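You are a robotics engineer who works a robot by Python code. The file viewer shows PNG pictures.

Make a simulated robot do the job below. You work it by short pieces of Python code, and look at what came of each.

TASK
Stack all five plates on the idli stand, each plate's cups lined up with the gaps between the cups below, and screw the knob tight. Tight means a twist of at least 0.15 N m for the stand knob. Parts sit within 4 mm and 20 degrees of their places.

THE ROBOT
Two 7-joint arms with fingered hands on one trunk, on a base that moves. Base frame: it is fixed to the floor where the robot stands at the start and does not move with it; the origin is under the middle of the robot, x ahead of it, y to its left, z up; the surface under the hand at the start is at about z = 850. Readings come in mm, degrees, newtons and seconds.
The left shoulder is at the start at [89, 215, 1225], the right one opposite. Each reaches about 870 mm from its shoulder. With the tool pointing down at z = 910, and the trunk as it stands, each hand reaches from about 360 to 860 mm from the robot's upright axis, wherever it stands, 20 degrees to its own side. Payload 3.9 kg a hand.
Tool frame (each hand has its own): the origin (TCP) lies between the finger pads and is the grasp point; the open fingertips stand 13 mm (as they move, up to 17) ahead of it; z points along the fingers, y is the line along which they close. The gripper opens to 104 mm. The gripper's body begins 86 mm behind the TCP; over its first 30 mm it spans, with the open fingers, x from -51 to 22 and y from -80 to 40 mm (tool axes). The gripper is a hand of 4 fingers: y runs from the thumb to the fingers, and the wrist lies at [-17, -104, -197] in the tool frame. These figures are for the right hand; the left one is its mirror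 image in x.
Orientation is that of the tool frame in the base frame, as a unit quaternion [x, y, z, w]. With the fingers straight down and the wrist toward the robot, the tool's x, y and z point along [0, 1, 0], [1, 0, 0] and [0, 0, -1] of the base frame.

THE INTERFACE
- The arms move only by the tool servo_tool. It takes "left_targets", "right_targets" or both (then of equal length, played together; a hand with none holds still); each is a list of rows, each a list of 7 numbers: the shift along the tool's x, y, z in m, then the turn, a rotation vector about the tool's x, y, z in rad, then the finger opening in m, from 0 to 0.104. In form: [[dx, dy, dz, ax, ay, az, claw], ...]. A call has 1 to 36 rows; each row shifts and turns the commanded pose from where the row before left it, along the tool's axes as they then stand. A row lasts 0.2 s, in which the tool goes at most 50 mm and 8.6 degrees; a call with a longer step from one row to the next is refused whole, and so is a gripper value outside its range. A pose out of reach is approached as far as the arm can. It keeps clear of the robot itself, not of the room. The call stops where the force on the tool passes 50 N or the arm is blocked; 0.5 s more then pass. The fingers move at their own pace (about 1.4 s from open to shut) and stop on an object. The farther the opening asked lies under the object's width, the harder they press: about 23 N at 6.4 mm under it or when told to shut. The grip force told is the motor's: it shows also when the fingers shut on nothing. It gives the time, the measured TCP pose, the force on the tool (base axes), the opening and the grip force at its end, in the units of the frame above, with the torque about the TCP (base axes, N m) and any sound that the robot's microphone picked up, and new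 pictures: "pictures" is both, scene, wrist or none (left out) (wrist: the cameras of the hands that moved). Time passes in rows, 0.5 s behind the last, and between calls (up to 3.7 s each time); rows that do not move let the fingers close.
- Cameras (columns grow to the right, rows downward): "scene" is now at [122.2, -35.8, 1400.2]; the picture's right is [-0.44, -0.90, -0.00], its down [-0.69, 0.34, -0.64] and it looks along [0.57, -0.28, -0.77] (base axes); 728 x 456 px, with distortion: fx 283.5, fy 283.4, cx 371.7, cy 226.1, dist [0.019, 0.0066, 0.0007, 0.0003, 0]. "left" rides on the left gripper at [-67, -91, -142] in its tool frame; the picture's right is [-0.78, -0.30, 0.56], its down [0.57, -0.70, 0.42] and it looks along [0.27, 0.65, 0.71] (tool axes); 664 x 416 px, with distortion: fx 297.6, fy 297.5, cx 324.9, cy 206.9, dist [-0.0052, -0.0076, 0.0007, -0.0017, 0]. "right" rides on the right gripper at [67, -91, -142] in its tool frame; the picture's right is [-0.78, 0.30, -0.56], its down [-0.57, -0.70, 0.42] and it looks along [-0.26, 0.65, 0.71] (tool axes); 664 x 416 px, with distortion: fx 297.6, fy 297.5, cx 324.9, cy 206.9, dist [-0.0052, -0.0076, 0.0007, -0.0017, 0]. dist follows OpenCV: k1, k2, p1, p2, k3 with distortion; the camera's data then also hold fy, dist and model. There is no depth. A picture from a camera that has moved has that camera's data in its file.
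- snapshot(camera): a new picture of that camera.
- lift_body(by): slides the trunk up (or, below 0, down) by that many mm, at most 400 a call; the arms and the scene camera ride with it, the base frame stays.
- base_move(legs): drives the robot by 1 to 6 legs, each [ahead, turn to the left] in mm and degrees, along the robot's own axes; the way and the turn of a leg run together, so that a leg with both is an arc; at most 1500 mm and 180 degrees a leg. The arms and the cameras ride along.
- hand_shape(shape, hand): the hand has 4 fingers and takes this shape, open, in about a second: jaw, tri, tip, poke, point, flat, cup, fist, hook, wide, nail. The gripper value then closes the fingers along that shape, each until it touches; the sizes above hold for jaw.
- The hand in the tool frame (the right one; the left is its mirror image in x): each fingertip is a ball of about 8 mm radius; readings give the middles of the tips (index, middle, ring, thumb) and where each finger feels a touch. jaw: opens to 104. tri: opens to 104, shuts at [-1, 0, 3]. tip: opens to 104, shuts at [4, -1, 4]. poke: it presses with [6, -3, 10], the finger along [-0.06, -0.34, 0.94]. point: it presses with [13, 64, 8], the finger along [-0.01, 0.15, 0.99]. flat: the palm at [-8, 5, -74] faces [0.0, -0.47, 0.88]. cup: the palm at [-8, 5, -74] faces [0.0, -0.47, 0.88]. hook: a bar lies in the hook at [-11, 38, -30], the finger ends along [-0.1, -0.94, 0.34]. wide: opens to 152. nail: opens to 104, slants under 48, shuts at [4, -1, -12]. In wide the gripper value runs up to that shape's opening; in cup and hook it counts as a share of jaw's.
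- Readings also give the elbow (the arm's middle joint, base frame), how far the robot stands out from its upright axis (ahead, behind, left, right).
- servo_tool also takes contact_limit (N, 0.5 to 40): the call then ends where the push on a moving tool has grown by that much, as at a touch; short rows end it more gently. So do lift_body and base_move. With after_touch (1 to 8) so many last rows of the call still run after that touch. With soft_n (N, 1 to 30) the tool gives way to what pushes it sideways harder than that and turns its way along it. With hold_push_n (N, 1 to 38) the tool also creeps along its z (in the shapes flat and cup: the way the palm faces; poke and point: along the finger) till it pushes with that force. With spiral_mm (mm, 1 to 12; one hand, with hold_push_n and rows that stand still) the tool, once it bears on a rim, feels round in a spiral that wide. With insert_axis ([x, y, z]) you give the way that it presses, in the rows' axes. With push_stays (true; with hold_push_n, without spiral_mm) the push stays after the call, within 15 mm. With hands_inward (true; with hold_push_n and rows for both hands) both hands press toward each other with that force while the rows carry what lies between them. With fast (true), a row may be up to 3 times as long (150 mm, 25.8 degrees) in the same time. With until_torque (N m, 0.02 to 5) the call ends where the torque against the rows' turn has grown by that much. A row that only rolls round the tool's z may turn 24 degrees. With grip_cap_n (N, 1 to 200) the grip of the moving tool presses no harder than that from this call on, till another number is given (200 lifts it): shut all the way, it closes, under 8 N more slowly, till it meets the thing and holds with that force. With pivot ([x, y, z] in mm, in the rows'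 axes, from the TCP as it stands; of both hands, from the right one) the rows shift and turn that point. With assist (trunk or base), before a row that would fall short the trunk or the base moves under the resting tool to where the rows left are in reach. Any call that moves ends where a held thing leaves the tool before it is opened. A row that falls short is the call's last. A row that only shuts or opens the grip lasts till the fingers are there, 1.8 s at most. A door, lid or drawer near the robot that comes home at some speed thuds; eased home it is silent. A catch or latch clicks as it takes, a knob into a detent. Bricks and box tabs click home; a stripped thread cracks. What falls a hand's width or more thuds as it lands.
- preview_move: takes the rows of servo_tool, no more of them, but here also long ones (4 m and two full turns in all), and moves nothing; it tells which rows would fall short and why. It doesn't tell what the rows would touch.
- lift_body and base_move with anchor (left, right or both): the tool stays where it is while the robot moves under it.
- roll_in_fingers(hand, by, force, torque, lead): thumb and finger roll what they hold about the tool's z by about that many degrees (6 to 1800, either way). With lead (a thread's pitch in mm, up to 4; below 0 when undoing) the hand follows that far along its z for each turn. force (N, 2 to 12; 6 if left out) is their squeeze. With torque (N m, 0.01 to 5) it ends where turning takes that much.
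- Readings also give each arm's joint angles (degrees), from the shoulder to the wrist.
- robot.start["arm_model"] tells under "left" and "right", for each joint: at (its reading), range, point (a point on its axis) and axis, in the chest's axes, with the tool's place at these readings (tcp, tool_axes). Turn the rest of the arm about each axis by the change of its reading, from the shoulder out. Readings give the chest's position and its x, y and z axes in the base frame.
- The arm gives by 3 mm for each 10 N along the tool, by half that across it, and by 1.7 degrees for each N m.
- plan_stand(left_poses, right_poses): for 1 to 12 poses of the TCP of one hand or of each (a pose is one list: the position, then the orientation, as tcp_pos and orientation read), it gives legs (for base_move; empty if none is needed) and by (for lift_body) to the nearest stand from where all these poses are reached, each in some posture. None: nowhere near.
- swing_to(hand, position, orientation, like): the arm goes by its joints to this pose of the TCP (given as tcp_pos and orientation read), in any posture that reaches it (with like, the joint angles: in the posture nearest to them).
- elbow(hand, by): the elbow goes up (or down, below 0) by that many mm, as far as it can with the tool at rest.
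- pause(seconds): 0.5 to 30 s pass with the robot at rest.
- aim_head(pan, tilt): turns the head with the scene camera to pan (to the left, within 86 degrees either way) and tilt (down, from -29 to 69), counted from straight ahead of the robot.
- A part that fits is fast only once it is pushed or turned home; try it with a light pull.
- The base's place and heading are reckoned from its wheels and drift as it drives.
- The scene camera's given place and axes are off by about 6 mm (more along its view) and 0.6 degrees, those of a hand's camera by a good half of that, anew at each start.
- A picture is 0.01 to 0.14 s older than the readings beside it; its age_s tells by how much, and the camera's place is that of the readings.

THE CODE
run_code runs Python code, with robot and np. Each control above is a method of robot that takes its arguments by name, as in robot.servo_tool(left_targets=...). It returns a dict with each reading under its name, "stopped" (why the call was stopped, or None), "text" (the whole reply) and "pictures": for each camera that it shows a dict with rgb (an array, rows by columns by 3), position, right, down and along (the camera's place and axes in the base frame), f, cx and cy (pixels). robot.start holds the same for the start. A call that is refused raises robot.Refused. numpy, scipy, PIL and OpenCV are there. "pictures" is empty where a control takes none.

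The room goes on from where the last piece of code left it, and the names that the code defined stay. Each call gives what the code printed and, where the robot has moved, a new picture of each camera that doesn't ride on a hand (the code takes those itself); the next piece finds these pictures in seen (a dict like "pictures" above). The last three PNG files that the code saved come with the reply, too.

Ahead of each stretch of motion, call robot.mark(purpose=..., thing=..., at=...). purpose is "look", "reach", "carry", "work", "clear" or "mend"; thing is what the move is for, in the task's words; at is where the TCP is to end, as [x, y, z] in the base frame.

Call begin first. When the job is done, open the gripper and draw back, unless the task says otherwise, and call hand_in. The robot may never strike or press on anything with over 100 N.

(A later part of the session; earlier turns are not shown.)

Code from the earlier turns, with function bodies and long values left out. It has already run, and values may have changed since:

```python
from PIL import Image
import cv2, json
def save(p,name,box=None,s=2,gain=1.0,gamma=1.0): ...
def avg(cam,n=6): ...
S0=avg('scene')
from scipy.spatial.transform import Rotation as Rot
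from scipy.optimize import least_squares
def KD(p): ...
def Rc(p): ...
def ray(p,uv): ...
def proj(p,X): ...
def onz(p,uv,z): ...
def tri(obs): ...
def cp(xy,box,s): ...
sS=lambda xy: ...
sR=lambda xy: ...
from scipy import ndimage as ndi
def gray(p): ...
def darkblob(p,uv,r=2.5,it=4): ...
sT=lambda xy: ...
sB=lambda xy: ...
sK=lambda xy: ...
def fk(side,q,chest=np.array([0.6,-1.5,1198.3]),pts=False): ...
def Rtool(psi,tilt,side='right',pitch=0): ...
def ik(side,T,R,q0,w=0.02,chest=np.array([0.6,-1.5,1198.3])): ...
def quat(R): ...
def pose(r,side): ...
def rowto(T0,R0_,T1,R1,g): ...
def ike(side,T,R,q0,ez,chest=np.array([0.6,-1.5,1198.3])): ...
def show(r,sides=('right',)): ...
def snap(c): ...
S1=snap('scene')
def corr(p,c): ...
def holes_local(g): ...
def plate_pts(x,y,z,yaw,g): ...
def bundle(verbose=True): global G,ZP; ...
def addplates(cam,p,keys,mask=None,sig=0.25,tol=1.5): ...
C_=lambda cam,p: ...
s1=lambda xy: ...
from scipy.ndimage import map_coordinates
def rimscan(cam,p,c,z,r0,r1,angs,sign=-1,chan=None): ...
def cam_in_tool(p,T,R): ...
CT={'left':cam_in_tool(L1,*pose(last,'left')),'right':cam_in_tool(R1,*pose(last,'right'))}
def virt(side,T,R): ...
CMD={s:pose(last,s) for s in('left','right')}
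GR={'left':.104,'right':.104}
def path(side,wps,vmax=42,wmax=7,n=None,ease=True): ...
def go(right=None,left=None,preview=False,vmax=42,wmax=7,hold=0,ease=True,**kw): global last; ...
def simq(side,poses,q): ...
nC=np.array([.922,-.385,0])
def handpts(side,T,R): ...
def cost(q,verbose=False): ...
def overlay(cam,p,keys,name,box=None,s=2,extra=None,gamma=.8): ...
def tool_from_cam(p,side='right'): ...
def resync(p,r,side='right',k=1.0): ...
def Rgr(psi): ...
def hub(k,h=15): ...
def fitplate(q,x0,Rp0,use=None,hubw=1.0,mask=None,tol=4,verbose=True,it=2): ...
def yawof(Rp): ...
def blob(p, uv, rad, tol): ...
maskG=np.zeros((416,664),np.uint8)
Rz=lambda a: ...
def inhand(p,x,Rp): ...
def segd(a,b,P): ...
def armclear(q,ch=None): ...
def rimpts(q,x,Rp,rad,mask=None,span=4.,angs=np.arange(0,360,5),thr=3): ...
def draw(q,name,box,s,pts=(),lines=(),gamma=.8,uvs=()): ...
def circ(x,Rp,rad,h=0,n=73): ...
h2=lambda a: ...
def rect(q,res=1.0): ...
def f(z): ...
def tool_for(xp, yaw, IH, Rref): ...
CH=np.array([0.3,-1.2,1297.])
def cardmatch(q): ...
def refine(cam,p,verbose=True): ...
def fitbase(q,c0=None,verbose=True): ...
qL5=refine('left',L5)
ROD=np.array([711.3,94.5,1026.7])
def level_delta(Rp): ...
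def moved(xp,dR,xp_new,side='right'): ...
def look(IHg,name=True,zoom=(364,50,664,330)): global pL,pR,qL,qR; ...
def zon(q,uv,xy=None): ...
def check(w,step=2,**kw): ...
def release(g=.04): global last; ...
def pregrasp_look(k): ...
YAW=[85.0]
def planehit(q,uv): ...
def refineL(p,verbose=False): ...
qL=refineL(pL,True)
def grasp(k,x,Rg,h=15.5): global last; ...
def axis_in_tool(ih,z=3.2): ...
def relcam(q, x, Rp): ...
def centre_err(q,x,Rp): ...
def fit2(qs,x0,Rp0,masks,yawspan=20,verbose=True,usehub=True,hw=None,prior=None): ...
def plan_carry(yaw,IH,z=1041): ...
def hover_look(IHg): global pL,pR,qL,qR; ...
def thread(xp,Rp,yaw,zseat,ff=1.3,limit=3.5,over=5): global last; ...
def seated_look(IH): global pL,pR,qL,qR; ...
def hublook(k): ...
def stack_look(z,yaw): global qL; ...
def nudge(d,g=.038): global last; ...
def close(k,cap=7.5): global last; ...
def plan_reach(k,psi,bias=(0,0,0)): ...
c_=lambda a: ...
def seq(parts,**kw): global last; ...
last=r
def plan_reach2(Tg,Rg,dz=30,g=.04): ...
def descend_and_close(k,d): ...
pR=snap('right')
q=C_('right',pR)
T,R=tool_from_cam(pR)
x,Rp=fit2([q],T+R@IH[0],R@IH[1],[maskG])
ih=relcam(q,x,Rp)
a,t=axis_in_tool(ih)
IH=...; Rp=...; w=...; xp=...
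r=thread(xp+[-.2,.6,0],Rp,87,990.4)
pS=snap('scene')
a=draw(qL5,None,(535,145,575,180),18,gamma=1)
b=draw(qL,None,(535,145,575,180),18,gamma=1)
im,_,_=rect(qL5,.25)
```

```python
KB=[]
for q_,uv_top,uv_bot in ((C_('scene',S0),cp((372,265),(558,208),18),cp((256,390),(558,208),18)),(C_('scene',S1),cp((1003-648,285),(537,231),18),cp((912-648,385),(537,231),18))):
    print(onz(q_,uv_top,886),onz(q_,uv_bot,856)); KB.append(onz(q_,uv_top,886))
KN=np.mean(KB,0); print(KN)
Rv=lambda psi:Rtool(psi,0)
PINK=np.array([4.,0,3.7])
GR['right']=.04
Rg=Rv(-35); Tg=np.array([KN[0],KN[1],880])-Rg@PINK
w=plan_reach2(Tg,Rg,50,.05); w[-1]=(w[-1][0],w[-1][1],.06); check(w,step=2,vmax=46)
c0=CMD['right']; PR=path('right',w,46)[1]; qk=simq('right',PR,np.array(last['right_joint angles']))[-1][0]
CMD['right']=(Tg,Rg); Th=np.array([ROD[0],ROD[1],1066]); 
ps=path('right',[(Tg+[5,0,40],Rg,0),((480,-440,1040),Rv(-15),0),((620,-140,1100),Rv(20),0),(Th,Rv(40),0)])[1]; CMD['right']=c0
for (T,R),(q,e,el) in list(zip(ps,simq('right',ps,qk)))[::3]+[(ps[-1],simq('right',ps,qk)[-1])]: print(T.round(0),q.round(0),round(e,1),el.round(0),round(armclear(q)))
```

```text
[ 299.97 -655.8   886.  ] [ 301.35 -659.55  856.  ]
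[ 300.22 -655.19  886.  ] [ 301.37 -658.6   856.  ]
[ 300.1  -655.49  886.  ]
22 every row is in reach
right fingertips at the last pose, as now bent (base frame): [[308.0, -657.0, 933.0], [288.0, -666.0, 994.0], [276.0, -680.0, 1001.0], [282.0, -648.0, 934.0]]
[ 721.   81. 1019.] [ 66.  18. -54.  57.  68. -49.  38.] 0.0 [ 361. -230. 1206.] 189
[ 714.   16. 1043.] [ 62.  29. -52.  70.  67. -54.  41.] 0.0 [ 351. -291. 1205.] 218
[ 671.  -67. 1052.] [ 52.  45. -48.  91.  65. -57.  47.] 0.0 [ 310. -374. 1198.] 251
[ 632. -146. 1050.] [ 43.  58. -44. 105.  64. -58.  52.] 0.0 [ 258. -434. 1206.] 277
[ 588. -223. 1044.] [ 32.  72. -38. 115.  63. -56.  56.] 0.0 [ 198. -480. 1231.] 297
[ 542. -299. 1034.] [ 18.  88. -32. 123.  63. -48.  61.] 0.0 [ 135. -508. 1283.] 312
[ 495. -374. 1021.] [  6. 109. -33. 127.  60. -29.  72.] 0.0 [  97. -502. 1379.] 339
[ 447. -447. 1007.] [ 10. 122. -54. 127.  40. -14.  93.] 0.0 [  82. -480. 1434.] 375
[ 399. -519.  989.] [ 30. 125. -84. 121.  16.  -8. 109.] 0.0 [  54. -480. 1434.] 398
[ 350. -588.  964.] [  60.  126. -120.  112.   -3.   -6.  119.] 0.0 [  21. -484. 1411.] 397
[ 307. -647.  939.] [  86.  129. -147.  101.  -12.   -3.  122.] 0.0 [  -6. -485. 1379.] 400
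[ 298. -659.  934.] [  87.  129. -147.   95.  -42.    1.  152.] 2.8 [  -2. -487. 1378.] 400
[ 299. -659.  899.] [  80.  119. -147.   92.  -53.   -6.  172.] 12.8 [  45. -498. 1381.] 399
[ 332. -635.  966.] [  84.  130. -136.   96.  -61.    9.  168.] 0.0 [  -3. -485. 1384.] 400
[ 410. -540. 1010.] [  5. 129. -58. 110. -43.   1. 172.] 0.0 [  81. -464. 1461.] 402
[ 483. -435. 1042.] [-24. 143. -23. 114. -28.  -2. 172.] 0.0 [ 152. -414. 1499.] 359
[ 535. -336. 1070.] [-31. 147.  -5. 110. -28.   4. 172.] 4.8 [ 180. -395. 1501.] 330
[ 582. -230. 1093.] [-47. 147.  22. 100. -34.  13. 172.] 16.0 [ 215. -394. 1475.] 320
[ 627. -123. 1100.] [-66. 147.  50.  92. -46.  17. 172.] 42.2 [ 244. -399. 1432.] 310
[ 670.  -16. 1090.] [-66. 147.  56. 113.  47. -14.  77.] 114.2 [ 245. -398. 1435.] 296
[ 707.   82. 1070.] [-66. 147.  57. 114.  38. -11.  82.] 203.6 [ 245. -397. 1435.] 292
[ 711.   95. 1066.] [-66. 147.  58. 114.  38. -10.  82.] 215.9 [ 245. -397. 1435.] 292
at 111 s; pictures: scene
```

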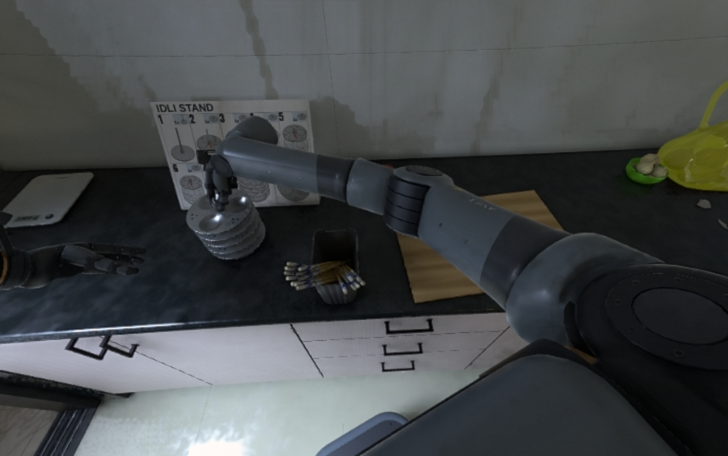

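```python
def allsim(ps,q): return simq('right',ps,q)
T,R=CMD['right']; q0=np.array(last['right_joint angles'])
side=-R[:,0].copy(); side[2]=0; side/=np.linalg.norm(side)
w1=[(T+33*side+[0,0,25],R,.05),((672,-70,1052),Rtool(8,24,'right',-3),.055),((610,-200,1050),Rtool(-2,17,'right',-2),.06)]
ps=path('right',w1,46)[1]; q1=allsim(ps,q0)[-1][0]; print('end of rows',q1.round(0))
for psi,ez in ((-30,1150),(-30,1200),(-15,1170)):
    Rg=Rv(psi); Tg=np.array([KN[0],KN[1],880])-Rg@PINK
    qk,e=ike('right',Tg+[0,0,55],Rg,np.array([-25,50,30,110,60,-60,10.]),ez,CH); print('psi',psi,'qk',qk.round(0),round(e,1))
    for t in np.linspace(0,1,6):
        Tt,Rt,P=fk('right',q1+t*(qk-q1),CH,True); print('   ',Tt.round(0),'z axis',Rt[:,2],'elbow',P[3].round(0))
    c0=CMD['right']; CMD['right']=(Tg+[0,0,55],Rg); Th=np.array([ROD[0],ROD[1],1066])
    ps2=path('right',[(Tg,Rg,0),(Tg+[5,0,40],Rg,0),((490,-440,1030),Rv(psi+18),0),((630,-140,1095),Rv(22),0),(Th,Rv(40),0),(Th-[0,0,30],Rv(40),0)])[1]; CMD['right']=c0
    L=list(zip(ps2,allsim(ps2,qk)))
    for (Tt,Rt),(q,e,el) in L[2::5]+[L[-1]]: print('  back',Tt.round(0),q.round(0),round(e,1),el.round(0),round(armclear(q)))
```

```text
end of rows [ 36.  67. -41. 114.  53. -58.  62.]
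psi -30 qk [-41.  44.  34. 109.  50. -53.  12.] 0.0
    [ 610. -200. 1050.] z axis [-0.02  0.29 -0.96] elbow [ 218. -466. 1217.]
    [ 600. -245. 1026.] z axis [ 0.    0.34 -0.94] elbow [ 176. -467. 1173.]
    [ 576. -321.  995.] z axis [ 0.04  0.35 -0.94] elbow [ 120. -464. 1141.]
    [ 525. -424.  961.] z axis [ 0.08  0.3  -0.95] elbow [  53. -457. 1124.]
    [ 433. -542.  936.] z axis [ 0.08  0.18 -0.98] elbow [ -19. -443. 1127.]
    [ 298. -659.  939.] z axis [-0.  0. -1.] elbow [ -90. -422. 1150.]
  back [ 300. -659.  904.] [-39.  43.  30. 105.  47. -49.  11.] 0.0 [ -83. -417. 1137.] 415
  back [ 397. -565.  995.] [-33.  52.  27. 119.  47. -62.  21.] 0.0 [ -44. -452. 1153.] 413
  back [ 515. -398. 1043.] [ -6.  60.   3. 124.  42. -73.  34.] 0.0 [  77. -475. 1151.] 342
  back [ 593. -231. 1087.] [ 27.  52. -21. 117.  44. -80.  31.] 0.0 [ 214. -433. 1150.] 283
  back [ 667.  -38. 1092.] [ 53.  30. -39.  92.  43. -76.  25.] 0.0 [ 328. -312. 1170.] 211
  back [ 711.   94. 1052.] [ 68.  10. -47.  58.  49. -62.  11.] 0.0 [ 360. -191. 1207.] 182
  back [ 711.   94. 1036.] [ 67.   9. -48.  57.  48. -60.  11.] 0.0 [ 357. -189. 1202.] 175
psi -30 qk [-49.  53.  31. 109.  53. -43.  20.] 0.0
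    [ 610. -200. 1050.] z axis [-0.02  0.29 -0.96] elbow [ 218. -466. 1217.]
    [ 593. -255. 1013.] z axis [-0.01  0.35 -0.94] elbow [ 168. -472. 1178.]
    [ 561. -335.  974.] z axis [ 0.02  0.36 -0.93] elbow [ 106. -475. 1154.]
    [ 503. -436.  940.] z axis [ 0.06  0.31 -0.95] elbow [  36. -472. 1149.]
    [ 415. -549.  923.] z axis [ 0.06  0.19 -0.98] elbow [ -34. -462. 1164.]
    [ 298. -659.  939.] z axis [-0.  0. -1.] elbow [ -99. -446. 1200.]
  back [ 300. -659.  904.] [-46.  52.  26. 105.  50. -41.  20.] 0.0 [ -91. -443. 1183.] 418
  back [ 397. -565.  995.] [-41.  62.  26. 119.  50. -53.  29.] 0.0 [ -51. -475. 1207.] 416
  back [ 515. -398. 1043.] [ -8.  73.  -0. 124.  48. -63.  43.] 0.0 [  73. -502. 1212.] 344
  back [ 593. -231. 1087.] [ 30.  60. -27. 118.  49. -74.  36.] 0.0 [ 213. -455. 1185.] 297
  back [ 667.  -38. 1092.] [ 56.  35. -44.  93.  47. -73.  28.] 0.0 [ 332. -327. 1189.] 229
  back [ 711.   94. 1052.] [ 70.  12. -52.  59.  53. -60.  14.] 0.0 [ 364. -199. 1217.] 193
  back [ 711.   94. 1036.] [ 69.  12. -53.  58.  52. -58.  13.] 0.0 [ 362. -197. 1211.] 186
psi -15 qk [-43.  49.  36. 105.  68. -51. -10.] 0.0
    [ 610. -200. 1050.] z axis [-0.02  0.29 -0.96] elbow [ 218. -466. 1217.]
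    [ 596. -252. 1020.] z axis [-0.03  0.33 -0.94] elbow [ 174. -470. 1177.]
    [ 567. -331.  986.] z axis [-0.01  0.34 -0.94] elbow [ 117. -470. 1149.]
    [ 512. -432.  952.] z axis [ 0.03  0.29 -0.96] elbow [  51. -466. 1137.]
    [ 423. -546.  931.] z axis [ 0.04  0.18 -0.98] elbow [ -19. -455. 1143.]
    [ 299. -659.  939.] z axis [-0. -0. -1.] elbow [ -87. -438. 1170.]
  back [ 301. -659.  904.] [-40.  48.  32. 101.  66. -48. -11.] 0.0 [ -79. -435. 1157.] 416
  back [ 397. -565.  995.] [-35.  57.  30. 115.  63. -57.   2.] 0.0 [ -44. -466. 1178.] 414
  back [ 515. -398. 1043.] [ -8.  66.   5. 122.  55. -65.  21.] 0.0 [  72. -490. 1180.] 362
  back [ 593. -231. 1087.] [ 28.  56. -22. 117.  50. -76.  28.] 0.0 [ 213. -444. 1165.] 294
  back [ 667.  -38. 1092.] [ 54.  32. -41.  93.  45. -75.  26.] 0.0 [ 329. -318. 1177.] 219
  back [ 711.   94. 1052.] [ 68.  11. -49.  58.  50. -61.  12.] 0.0 [ 361. -194. 1211.] 186
  back [ 711.   94. 1036.] [ 67.  10. -50.  57.  50. -60.  12.] 0.0 [ 359. -192. 1205.] 179
at 111 s; pictures: none, as the robot has not moved
```

```python
Rg=Rv(-20); Tg=np.array([KN[0],KN[1],880])-Rg@PINK; Tp=Tg+[0,0,58]
qk,e=ike('right',Tp,Rg,np.array([-25,50,30,110,60,-60,10.]),1170,CH); print(qk.round(0),e)
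pv=robot.preview_move(right_targets=path('right',w1,46)[0]); print(pv['text'])
robot.mark(purpose='clear',thing='fifth plate',at=[float(a) for a in w1[0][0].round()])
release()
robot.mark(purpose='reach',thing='knob',at=[float(a) for a in Tg.round()])
r=go(right=w1,vmax=46)
q1=np.array(r['right_joint angles']); zs=[fk('right',q1+t*(qk-q1),CH)[0] for t in np.linspace(0,1,11)]; print(np.array(zs).round(0))
if min(z[2] for z in zs)>922 and r['stopped'] is None:
    r=robot.swing_to(hand='right',position=[float(a) for a in Tp],orientation=[float(a) for a in quat(Rg)],like=[float(a) for a in qk]); last=r; show(r); CMD['right']=pose(r,'right')
    pR=snap('right'); K1=pR; save(pR,'r.png',s=2,gamma=.7)
xl,Rl=stack_look(990.4,87)
```

```text
[-44.  48.  35. 107.  63. -50.  -1.] 4.694747157378332e-05
every row is in reach
right fingertips at the last pose, as now bent (base frame): [[619.0, -191.0, 1049.0], [608.0, -226.0, 1102.0], [606.0, -246.0, 1104.0], [591.0, -198.0, 1049.0]]
released None 39.3 [0.4, 0.6, 0.0]
right meas-cmd [ 0.3  0.5 -0.2] [-0.21 -0.1  -0.25]
t 115.6 stopped None
  right tcp_pos [610.3, -199.5, 1049.8]
  right orientation [0.715, 0.684, 0.094, -0.113]
  right force [-0.3, 0.0, -0.7]
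  right moment [0.02, 0.06, -0.03]
  right grip_width 59.5
  right grasp_force 0.0
  right fingertips [[10.0, 35.4, 3.7], [-11.4, -4.0, -45.6], [-30.2, -7.4, -53.7], [-0.6, -38.3, 2.0]]
  right joint angles [36.1, 67.3, -42.3, 114.5, 52.5, -57.6, 62.4]
  right elbow [218.3, -466.9, 1219.6]
  right joints allow a turn about the tool's z of : [130.0, -200.0]
  robot x, y, heading : [-2.5, 0.4, 0.2]
  chest position : [-1.5, -0.6, 1297.3]
[[ 610. -200. 1050.]
 [ 604. -221. 1036.]
 [ 596. -249. 1021.]
 [ 585. -284. 1005.]
 [ 569. -326.  988.]
 [ 546. -375.  971.]
 [ 515. -428.  955.]
 [ 475. -485.  942.]
 [ 425. -544.  934.]
 [ 366. -603.  933.]
 [ 299. -659.  942.]]
t 118.6 stopped None
  right tcp_pos [298.5, -660.9, 942.6]
  right orientation [0.82, 0.572, 0.001, 0.0]
  right force [0.0, -0.3, 0.8]
  right moment [0.03, -0.03, 0.04]
  right grip_width 59.9
  right grasp_force 0.1
  right fingertips [[10.0, 35.4, 3.7], [-11.4, -4.0, -45.6], [-30.2, -7.4, -53.7], [-0.6, -38.3, 2.0]]
  right joint angles [-43.4, 48.3, 35.5, 106.2, 62.7, -50.2, -1.5]
  right elbow [-86.5, -434.8, 1170.5]
  robot x, y, heading : [-2.5, 0.4, 0.2]
  chest position : [-1.4, -0.6, 1297.0]
plate [711.02  96.11 990.46] tilt [-0.11 -0.06] yaw 86.8 n [(9, 37)] med 0.04
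at 119 s; pictures: scene, r.png, l.png
```

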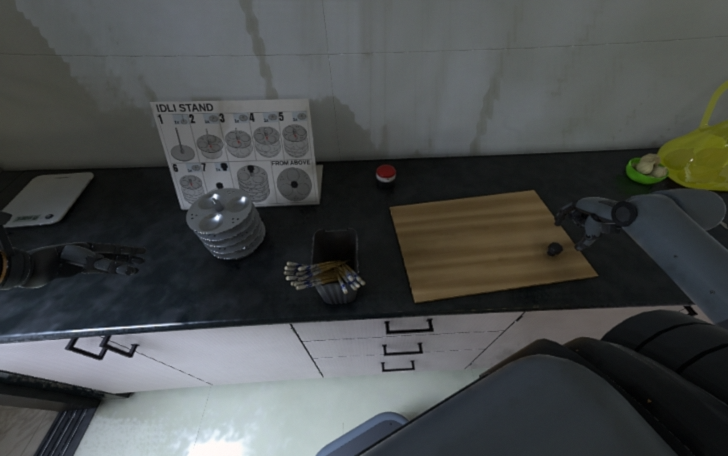

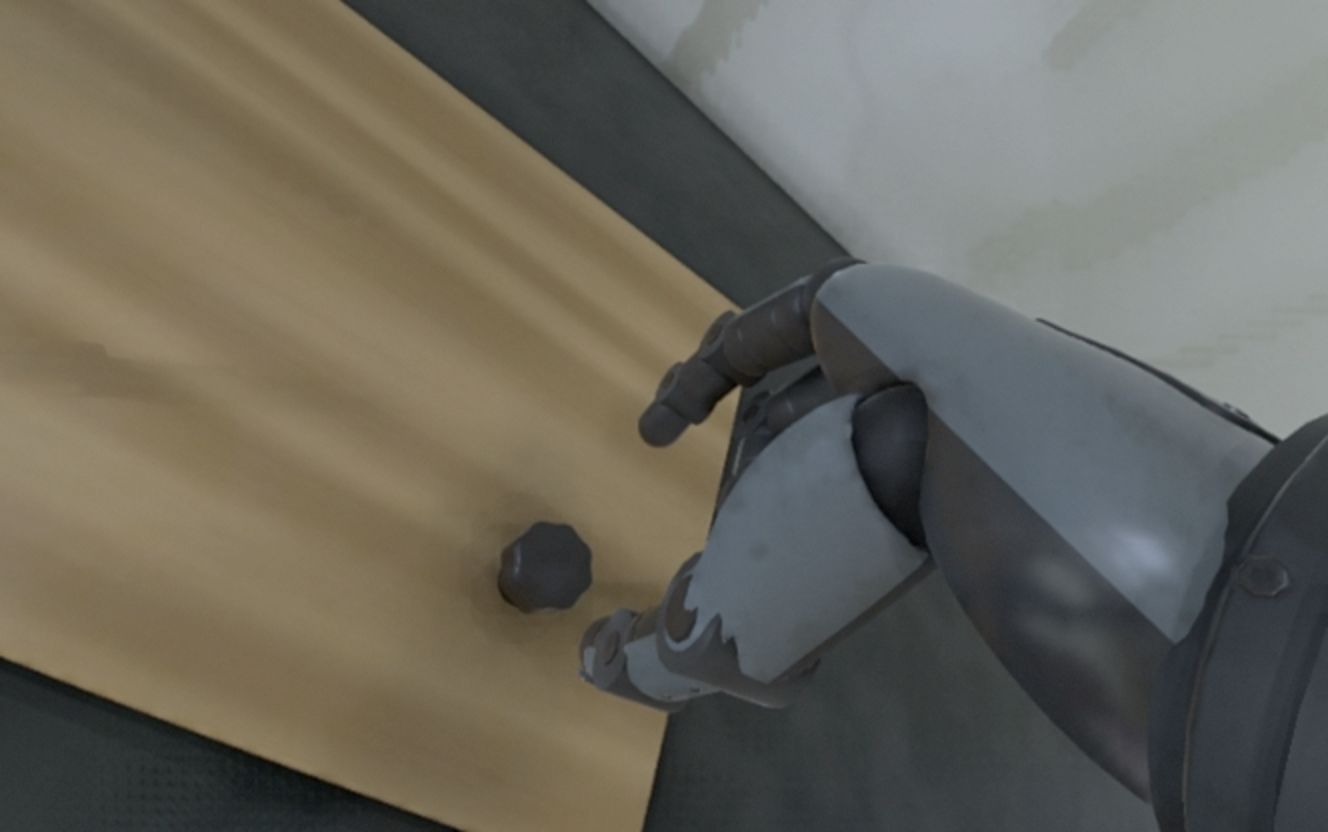

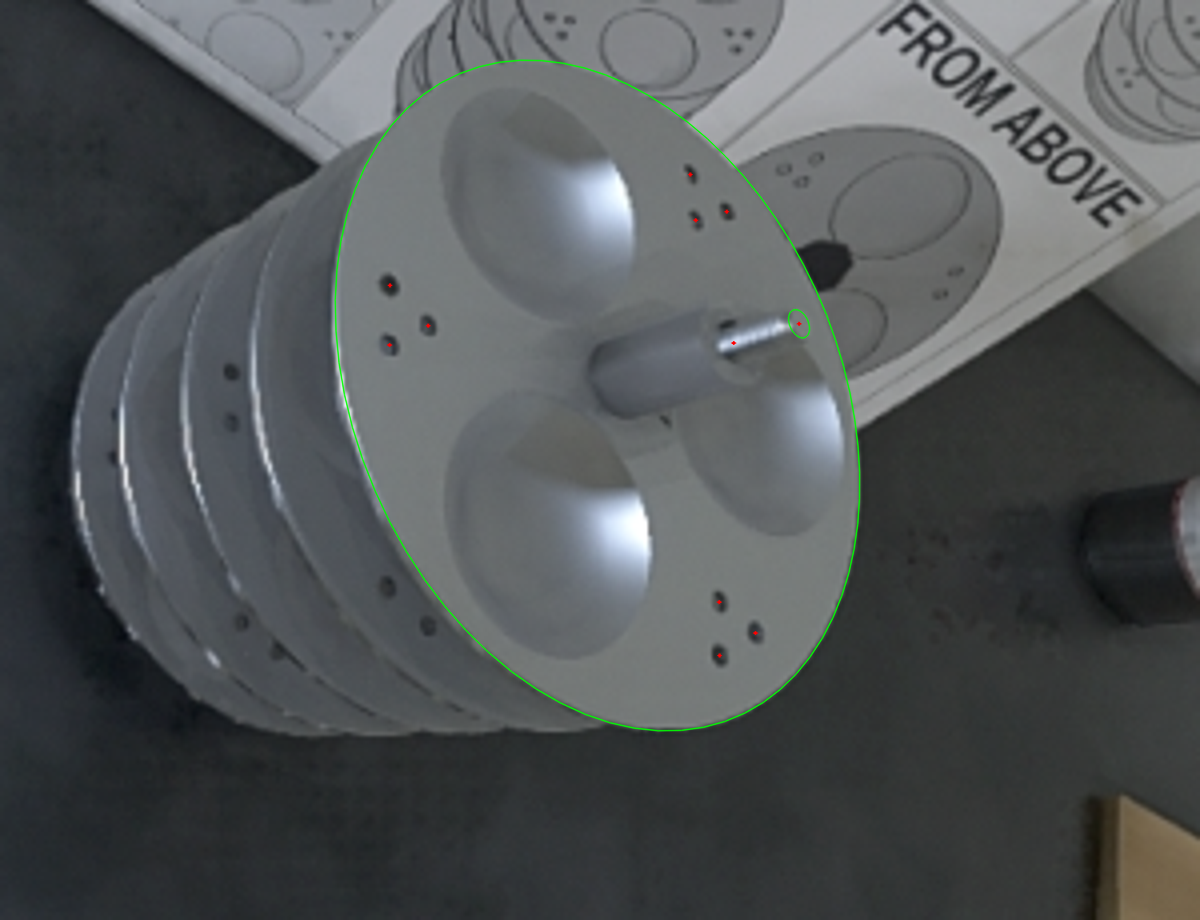

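```python
LREF=qL
draw(C_('right',K1),'r.png',(235,245,315,325),13,gamma=.45)
```

```text
at 119 s; pictures: r.png
```

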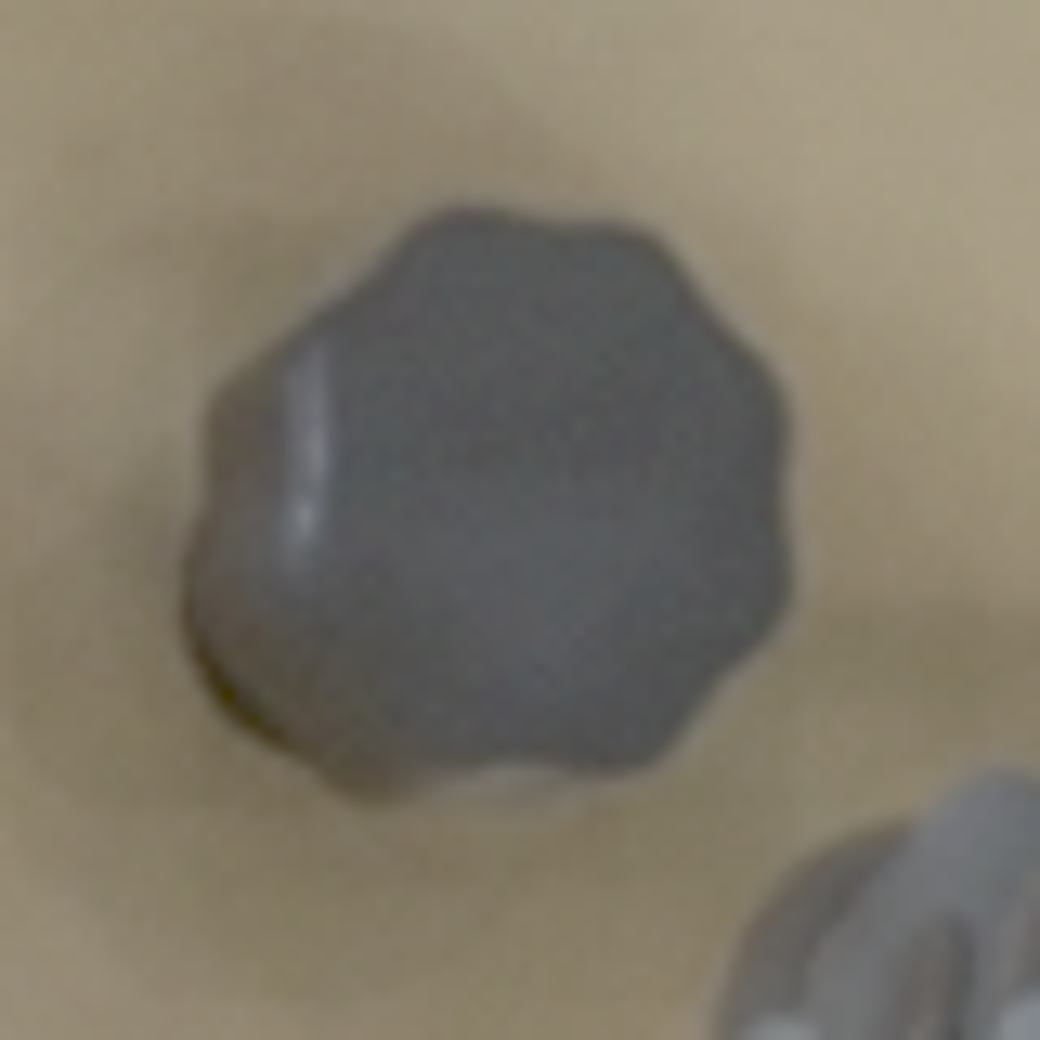

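```python
def knob_pts(x,Rk,g,n=96):
    r0,a,th,rn,H=g; t=np.linspace(0,2*np.pi,n,endpoint=False); rr=r0+a*np.cos(8*t)
    top=np.c_[rr*np.cos(t),rr*np.sin(t),0*t]; neck=np.c_[rn*np.cos(t),rn*np.sin(t),0*t]
    f=lambda P,h:(P+[0,0,h])@Rk.T+x
    return f(top,0),f(top,-th),f(neck,-th),f(neck,-H)
def knob_sil(q,x,Rk,g,box,S=8,blur=.7):
    W,H=(box[2]-box[0])*S,(box[3]-box[1])*S; im=np.zeros((H,W),np.uint8)
    P=[np.round(((proj(q,a)+.5-box[:2])*S-.5)*16).astype(np.int32) for a in knob_pts(x,Rk,g)]
    for A,B in ((P[0],P[1]),(P[2],P[3])):
        cv2.fillPoly(im,[A],255,8,4);cv2.fillPoly(im,[B],255,8,4)
        for i in range(len(A)): cv2.fillConvexPoly(im,np.array([A[i-1],A[i],B[i],B[i-1]]),255,8,4)
    return ndi.gaussian_filter(cv2.resize(im.astype(np.float32)/255,(W//S,H//S),interpolation=cv2.INTER_AREA),blur)
def knob_obs(q,box):
    a=np.asarray(q['rgb'],np.float32)[box[1]:box[3],box[0]:box[2]]; v=a[...,0]; bg=np.median(np.r_[v[0],v[-1],v[:,0],v[:,-1]]); fg=np.percentile(v,12)
    return np.clip((.88*bg-v)/(.88*bg-fg*1.15),0,1)
VK=[(C_('right',K1),(243,254,301,311)),(C_('scene',S0),(562,212,590,238)),(C_('scene',S1),(542,237,568,261))]
OK_=[knob_obs(q,b) for q,b in VK]
q=VK[0][0]; tips=np.array([onz(q,cp(a,(235,245),13),885) for a in [(462,207),(645,232),(783,400),(790,605),(645,768)]])
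s=least_squares(lambda z:np.hypot(*(tips[:,:2]-z[:2]).T)-z[2],[300,-656,16]); print(s.x); ang=np.degrees(np.arctan2(*(tips[:,:2]-s.x[:2])[:,::-1].T))%45; print(ang)
def f(z):
    res=[]
    for i,((q,b),o) in enumerate(zip(VK,OK_)):
        off=np.array([z[9],z[10],0])*(i>0)
        res.append((knob_sil(q,z[:3]+off,Rz(z[3]),z[4:9],b)-o).ravel()*(1 if i==0 else 1.5))
    return np.r_[np.concatenate(res),z[9:]/1.0,(z[2]-z[8]-855.5)/1.,(z[7]-9.5)/.5]
z0=np.r_[s.x[:2],885,np.median(ang),15.3,.7,12,9.5,30,0,0]
def jac(z):
    return np.array([(f(z+h*e)-f(z-h*e))/(2*h) for h,e in zip([.3,.3,.3,1,.2,.15,.5,.3,.5,.3,.3],np.eye(11))]).T
s2=least_squares(f,z0,jac=jac,max_nfev=15); z=s2.x; print(z)
KG=z[4:9]; KX=z[:3]; KA=z[3]
draw(q,'r.png',(235,245,315,325),12,lines=[np.vstack([a,a[:1]]) for a in knob_pts(KX,Rz(KA),KG)],gamma=.45)
draw(VK[1][0],'a.png',(558,208,594,244),20,lines=[np.vstack([a,a[:1]]) for a in knob_pts(KX+[z[9],z[10],0],Rz(KA),KG)],gamma=.55)
```

```text
[ 299.23 -652.3    16.25]
[25.02 28.59 27.54 29.85 27.27]
[ 298.58 -651.37  887.53   28.5    15.33    0.68   13.18    9.85   31.28    0.85   -0.95]
at 119 s; pictures: r.png, a.png
```

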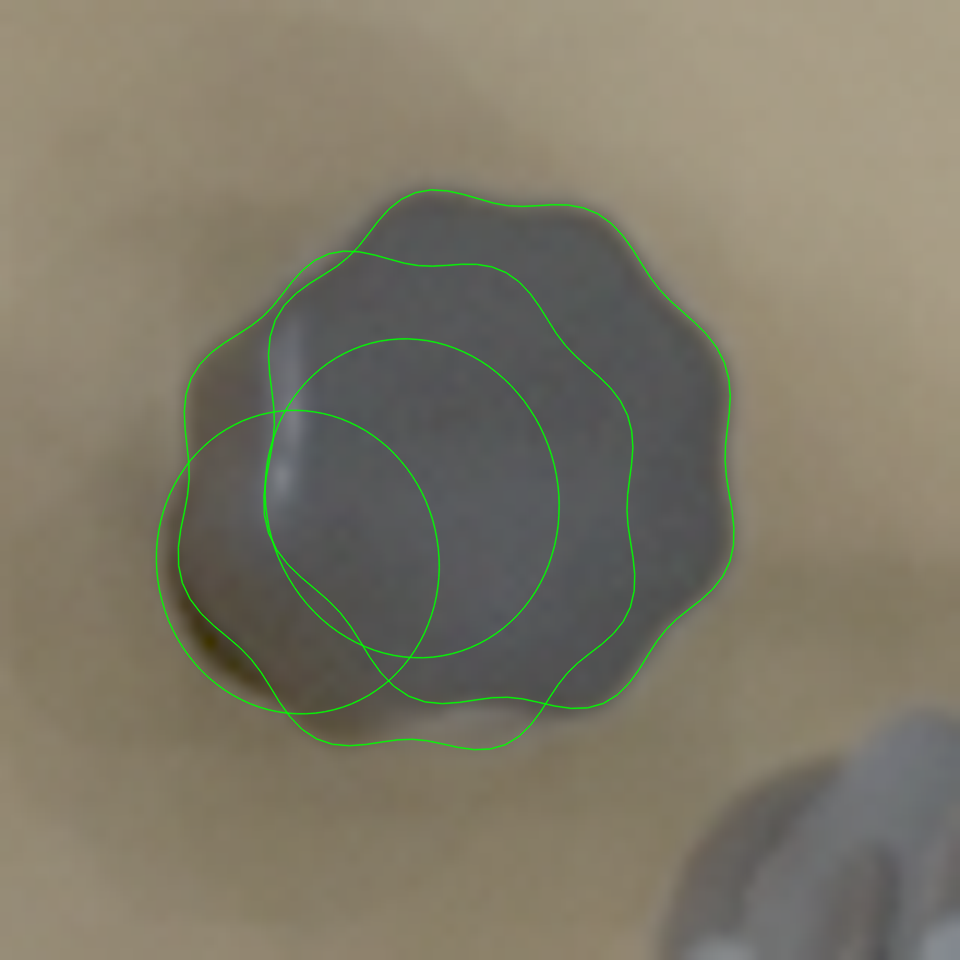

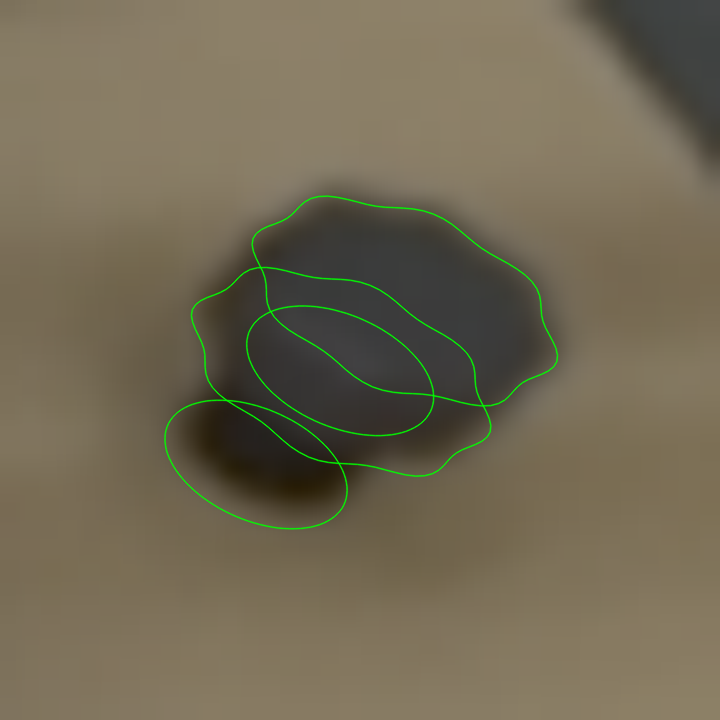

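```python
KG=np.array([15.33,.68,12.5,9.3,31.]); KX=np.array([298.7,-651.6,887.]); PINK=np.array([4.1,.5,3.8])
resync(K1,last)
Tc,Rc_=tool_from_cam(K1); dcam=Tc-CMD['right'][0]
Rg=Rv(-6); Tg=np.array([KX[0],KX[1],881])-Rg@PINK-dcam
T,R=CMD['right']
r=seq([([(Tg+[0,0,24],Rg,.052)],14,False),([(Tg,Rg,.048)],10,False)])
def knob_edges(q,x,Rk,mask,span=3,n=64,sel=None):
    a=np.asarray(q['rgb'],np.float32).mean(2); top=knob_pts(x,Rk,KG,n)[0]; uv=proj(q,top); c=proj(q,x)[0]; dn=proj(q,x-Rk[:,2]*5)[0]-c; dn/=np.linalg.norm(dn); out=[]
    for i in range(n):
        tg=uv[(i+1)%n]-uv[i-1]; tg/=np.linalg.norm(tg); nn=np.array([tg[1],-tg[0]]); nn*=np.sign(nn@(uv[i]-c))
        if nn@dn>.1 or (mask is not None and mask[int(uv[i][1]),int(uv[i][0])]): continue
        ss=np.arange(-span-2,span+2.01,.2); pts=uv[i]+ss[:,None]*nn; v=map_coordinates(a,[pts[:,1],pts[:,0]],order=1)
        d=ndi.gaussian_filter1d(v,3,order=1)*5; d[np.abs(ss)>span]=0; j=d.argmax()
        if d[j]>3 and abs(ss[j])<span-.1: out.append((i,uv[i]+ss[j]*nn,nn))
    return out
def knob_fit(q,x,a0,mask=None,zs=.3):
    x=np.array(x,float); z0=x[2]
    for span in (5,3,2):
        e=knob_edges(q,x,Rz(a0),mask,span); idx=[o[0] for o in e];U=np.array([o[1] for o in e]);N=np.array([o[2] for o in e])
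        s=least_squares(lambda p:np.r_[((proj(q,knob_pts(p[:3],Rz(p[3]),KG,64)[0][idx])-U)*N).sum(1),(p[2]-z0)/zs*.3],np.r_[x,a0],loss='cauchy',f_scale=.4); x=s.x[:3];a0=s.x[3]
    print('knob',x,round(a0,1),len(e),np.median(np.abs(s.fun)).round(2)); return x,a0,U
print(knob_fit(C_('right',K1),KX,KA)[:2])
pR=snap('right'); q=C_('right',pR); x,a0,U=knob_fit(q,KX,KA)
ih=relcam(q,x,Rz(a0)); print('top centre in tool',ih[0])
draw(q,'r.png',(260,195,390,325),8,lines=[np.vstack([a,a[:1]]) for a in knob_pts(x,Rz(a0),KG)],gamma=.5,uvs=U)
```

```text
resync [-0.32  1.13 -0.7 ] [-0.01  0.02  0.03]  cam-read [-0.64  2.26 -1.41]
meas-cmd [ 0.61 -0.64 -0.1 ]
t 120.3 stopped None
  right tcp_pos [298.7, -657.4, 885.4]
  right orientation [0.743, 0.67, 0.0, -0.001]
  right force [0.0, -0.1, -0.2]
  right moment [0.01, 0.02, -0.04]
  right grip_width 47.5
  right grasp_force 0.0
  right fingertips [[9.9, 30.3, 4.1], [-11.4, -4.0, -45.6], [-29.9, -7.4, -53.3], [-0.1, -32.7, 2.7]]
  right joint angles [-38.5, 49.7, 30.4, 95.6, 76.6, -48.0, -27.0]
  right elbow [-66.6, -440.5, 1160.5]
  right joints allow a turn about the tool's z of : [220.0, -150.0]
  robot x, y, heading : [-2.5, 0.4, 0.2]
  chest position : [-1.5, -0.9, 1297.0]
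knob [ 298.9  -651.63  887.1 ] 28.2 34 0.02
(array([ 298.9 , -651.63,  887.1 ]), np.float64(28.15979365384679))
knob [ 299.31 -653.29  887.56] 27.9 38 0.1
top centre in tool [ 4.65  0.24 -3.25]
at 120 s; pictures: scene, r.png
```

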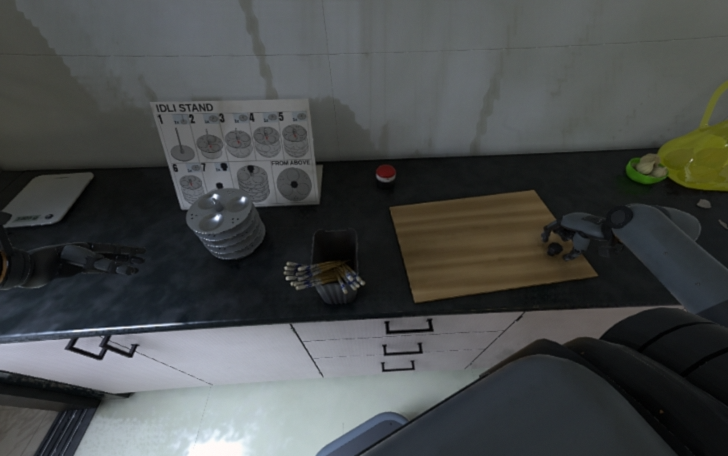

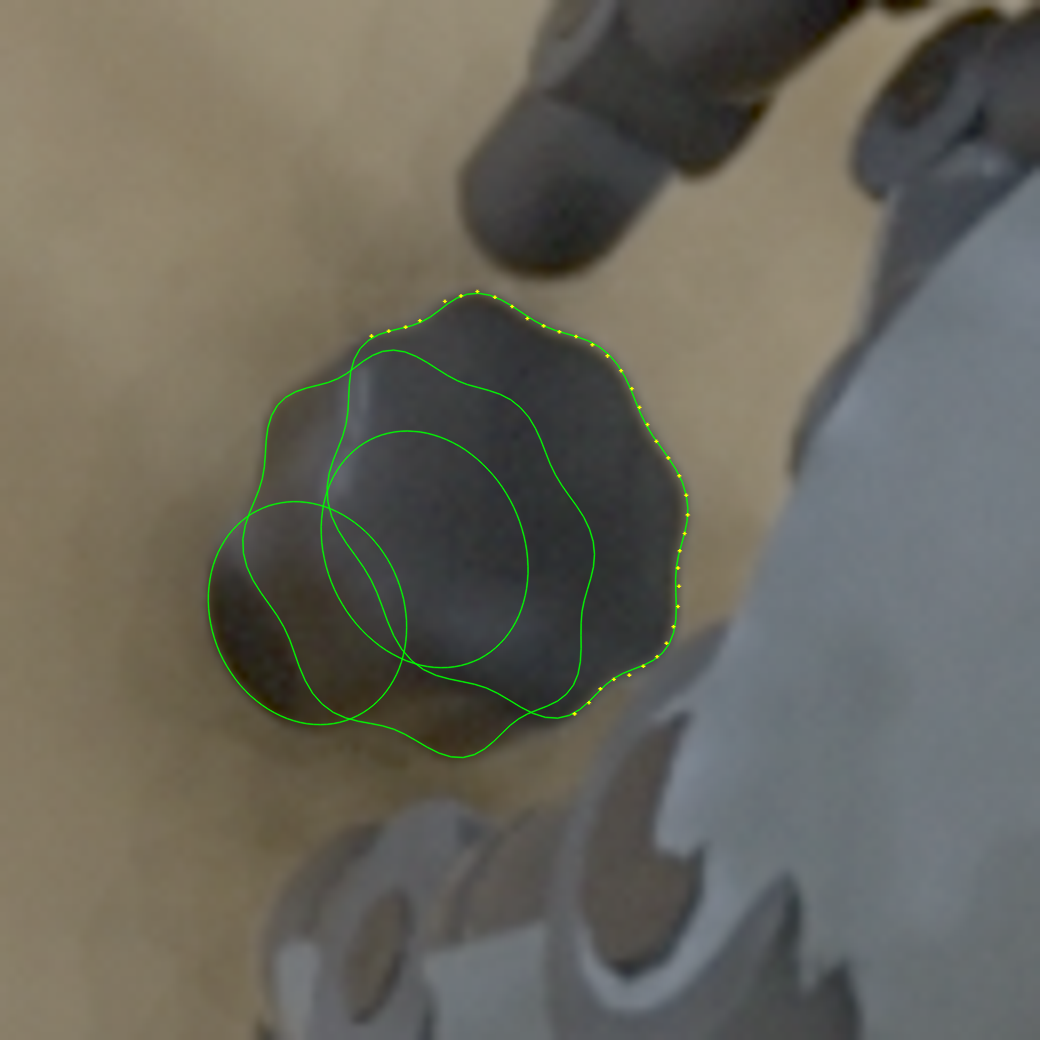

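```python
KOPEN=(q,x,a0)
r=robot.servo_tool(right_targets=[[0,0,0,0,0,0,0.]],grip_cap_n=10,pictures='none'); last=r; GR['right']=0.; show(r)
maskK=np.zeros((416,664),np.uint8)
pR=snap('right'); q=C_('right',pR); x,a0,U=knob_fit(q,x,a0)
ih=relcam(q,x,Rz(a0)); print('top centre in tool',ih[0])
draw(q,'r.png',(260,195,390,325),8,lines=[np.vstack([a,a[:1]]) for a in knob_pts(x,Rz(a0),KG)],gamma=.5,uvs=U)
```

```text
t 122.0 stopped None
  right tcp_pos [298.7, -657.2, 885.6]
  right orientation [0.743, 0.67, -0.001, 0.0]
  right force [-0.5, -0.4, -1.0]
  right moment [-0.02, 0.0, 0.0]
  right grip_width 24.6
  right grasp_force 10.0
  right fingertips [[8.0, 18.6, 3.3], [-10.9, -3.1, -51.1], [-29.6, -6.9, -60.5], [-0.9, -23.0, 3.4]]
  right joint angles [-38.5, 49.7, 30.4, 95.7, 76.5, -48.0, -27.0]
  right elbow [-68.6, -440.1, 1162.3]
  left_mean force : [0.19, -0.16, 0.09]
  right_mean force : [-0.19, 0.02, -0.06]
  right_touch : [[7.5, 14.4, 4.1], None, None, [1.3, -17.1, 3.1]]
  right joints allow a turn about the tool's z of : [220.0, -150.0]
  robot x, y, heading : [-2.5, 0.4, 0.2]
  chest position : [-1.6, -0.6, 1297.0]
knob [ 298.32 -654.13  887.46] 30.6 24 0.16
top centre in tool [ 3.49 -0.59 -2.94]
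at 122 s; pictures: scene, r.png
```

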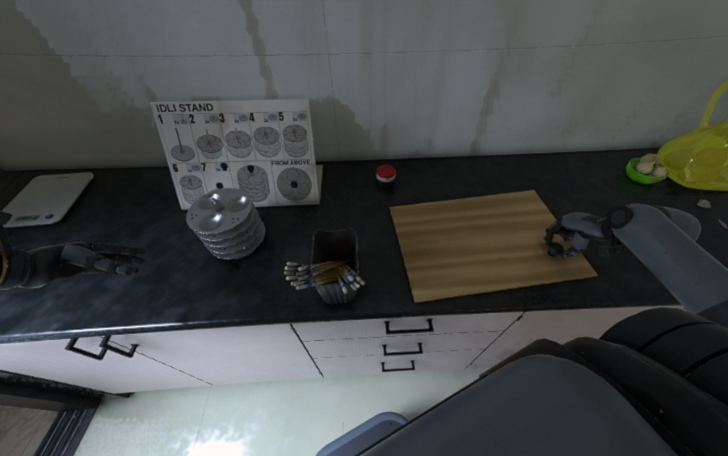

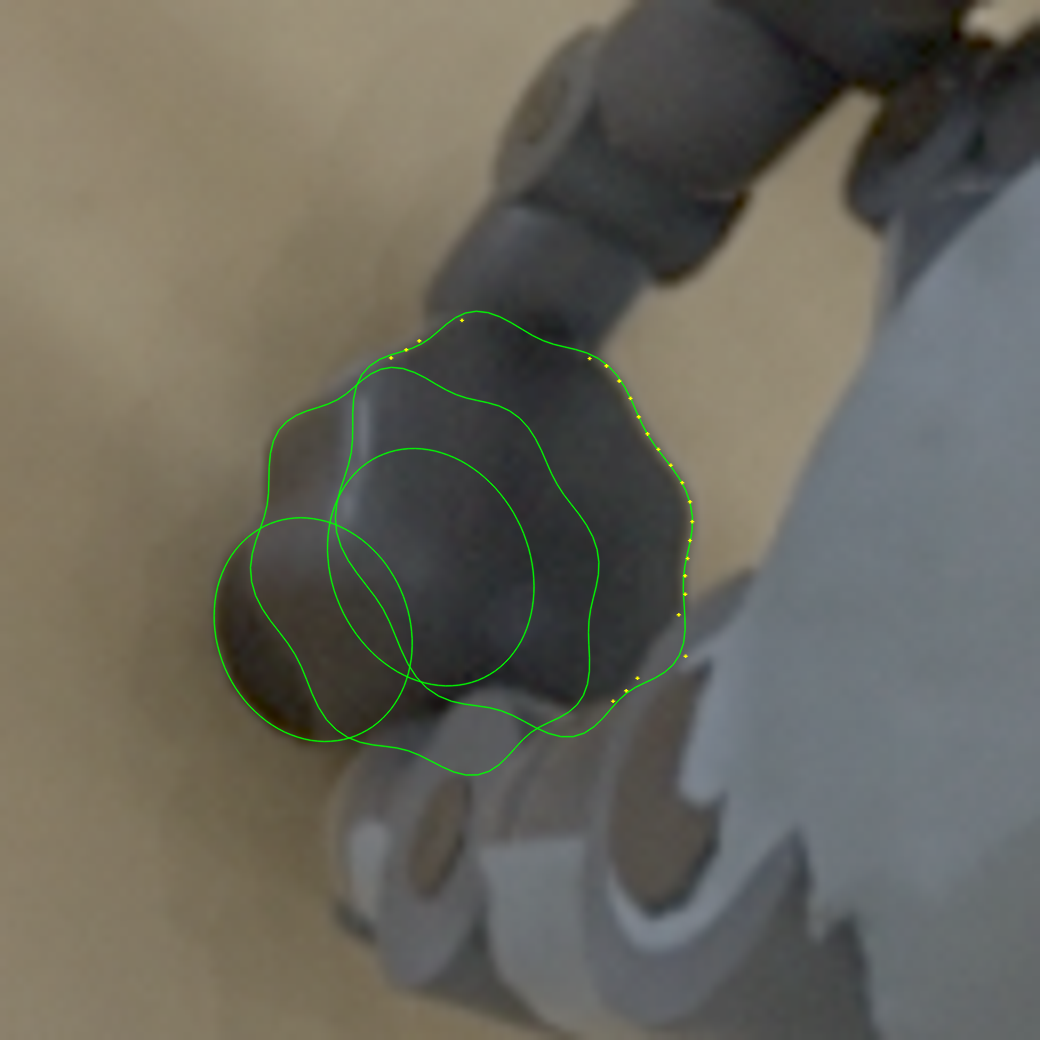

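```python
IHK=ih
qL0=np.array(last['left_joint angles']); TLn,RLn=pose(last,'left')
TIPL=np.array([-13,64,8.])
LH=np.array([[11,38,-14],[35,38,-18],[45,0,-45],[0,-45,-25],[-20,-45,-50],[-13,55,-35],[-13,45,-80],[45,40,-80],[17,-104,-197]],float)
def lcost(q,verbose=False,zt=990.5):
    T,R,P=fk('left',q,CH,True); tip=T+R@TIPL; d=tip[:2]-ROD[:2]; rad=np.linalg.norm(d); az=np.degrees(np.arctan2(d[1],d[0]))
    cam=T+R@CT['left'][0]; H=LH@R.T+T
    sw=np.array([[ROD[0]+113*np.cos(a),ROD[1]+113*np.sin(a),1180] for a in np.radians(np.arange(128,195,6))])
    dc=np.linalg.norm(sw-cam,axis=1).min(); hr=np.linalg.norm(H[:,:2]-ROD[:2],axis=1); clr=np.maximum(H[:,2]-zt,hr-80).min()
    f=R@[0,.15,.99]; lean=np.degrees(np.arccos(-f[2]/np.linalg.norm(f))); card=(-(H-[758,-163,0])@nC).min()
    rot=np.degrees(Rot.from_matrix(RLn.T@R).magnitude()); h=lambda x:max(0,x)
    res=np.r_[(tip[2]-zt),(rad-58)*.5,h(abs(az-87)-12)*.5,h(135-dc)*.15,h(18-clr)*.5,h(lean-40)*.1,h(50-card)*.3,rot*.03,(q-qL0)*.01]
    if verbose: print(q.round(0),'T',T.round(0),'cam',cam.round(0),'dc',round(dc),'clr',round(clr),'lean',round(lean),'az',round(az),'rad',round(rad),'rot',round(rot),'elbow',P[3].round(0),'wrist',P[5].round(0),'cost',(res**2).sum().round(1))
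    return res
lo=np.array([-50,-10,-140,18,-150,20,-164.]);hi=np.array([160,130,138,135,150,105,160.]); best=[]
for q0 in (qL0,[70,50,-110,50,-20,40,-160],[90,40,-130,40,0,30,-160],[50,50,-60,40,-60,50,-150]):
    s=least_squares(lcost,np.clip(np.array(q0,float),lo+1,hi-1),bounds=(lo,hi),diff_step=1e-3); lcost(s.x,True); best.append((s.cost,s.x))
```

```text
[  68.   37. -104.   18.   -5.   84. -164.] T [ 664.  177. 1035.] cam [ 719.  285. 1170.] dc 129 clr 17 lean 74 az 95 rad 59 rot 28 elbow [ 347.  321. 1222.] wrist [ 680.  373. 1140.] cost 14.4
[  68.   37. -105.   18.   -5.   84. -164.] T [ 664.  177. 1035.] cam [ 719.  285. 1170.] dc 129 clr 17 lean 74 az 95 rad 59 rot 28 elbow [ 347.  321. 1222.] wrist [ 680.  373. 1140.] cost 14.4
[  91.   41. -119.   43.  -30.   64.  -95.] T [ 707.  122. 1047.] cam [ 770.  182. 1207.] dc 131 clr 32 lean 47 az 75 rad 58 rot 51 elbow [ 365.  310. 1334.] wrist [ 687.  226. 1243.] cost 4.1
[  54.   46.  -55.   42.  -52.   69. -124.] T [ 686.  158. 1045.] cam [ 725.  282. 1171.] dc 129 clr 17 lean 75 az 78 rad 58 rot 39 elbow [ 311.  374. 1204.] wrist [ 650.  347. 1156.] cost 15.2
at 122 s; pictures: none, as the robot has not moved
```

```python
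resync(pR,last); T,R=CMD['right']
Rk=Rv(35); Th=np.array([ROD[0],ROD[1],1026.7+9+31])-Rk@IHK[0]
w=[(T+[3,2,40],R,0),((490,-440,1030),Rv(6),0),((630,-140,1095),Rv(24),0),(Th+[-8,-22,14],Rk,0),(Th,Rk,0)]
pv=robot.preview_move(right_targets=path('right',w,44)[0]); print(pv['text'])
robot.mark(purpose='carry',thing='knob',at=[float(a) for a in (Th-[0,0,11]).round()])
r=go(right=w,vmax=44)
pR=snap('right');pL=snap('left'); qR=refine('right',pR); qL=refineL(pL,True)
T,R=tool_from_cam(pR); xk=T+R@IHK[0]; Rkn=R@IHK[1]; print(xk)
Ls=lambda x,Rk:[np.vstack([a,a[:1]]) for a in knob_pts(x,Rk,KG)]
draw(qR,'r.png',(240,195,390,345),7,[ROD],Ls(xk,Rkn)+[circ(ROD,np.eye(3),4,-2)],gamma=.55)
draw(qL,'l.png',(524,90,664,210),9,[ROD],Ls(xk,Rkn)+[circ(ROD,np.eye(3),4,-2)],gamma=.6)
```

```text
resync [ 0.52 -0.68 -0.44] [-0.06  0.12  0.05]  cam-read [-0.17 -0.47 -1.08]
every row is in reach
right fingertips at the last pose, as now bent (base frame): [[723.0, 111.0, 1061.0], [716.0, 83.0, 1116.0], [723.0, 65.0, 1125.0], [694.0, 80.0, 1062.0]]
right meas-cmd [-2.48  3.92  1.34] [ 0.05 -0.15  0.23]
t 127.7 stopped None
  right tcp_pos [711.3, 95.9, 1065.1]
  right orientation [0.46, 0.888, 0.001, 0.001]
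  right force [0.3, 0.1, 0.0]
  right moment [0.03, 0.01, 0.01]
  right grip_width 25.1
  right grasp_force 10.1
  right fingertips [[8.0, 18.6, 3.3], [-10.6, -2.5, -56.5], [-30.0, -4.6, -63.5], [-0.8, -21.6, 3.9]]
  right joint angles [69.0, 12.0, -50.7, 60.8, 47.7, -62.6, 20.1]
  right elbow [361.1, -196.7, 1215.1]
  right_touch : [[6.7, 14.3, 3.4], None, None, [2.4, -15.7, 3.2]]
  right joints allow a turn about the tool's z of : [70.0, -30.0]
  robot x, y, heading : [-2.5, 0.4, 0.2]
  chest position : [-0.0, 0.5, 1298.9]
left pts 13 [ 0.08  0.02 -0.27 -0.01 -0.03  0.  ] 0.12
[ 707.78   98.78 1068.25]
at 128 s; pictures: scene, r.png, l.png
```

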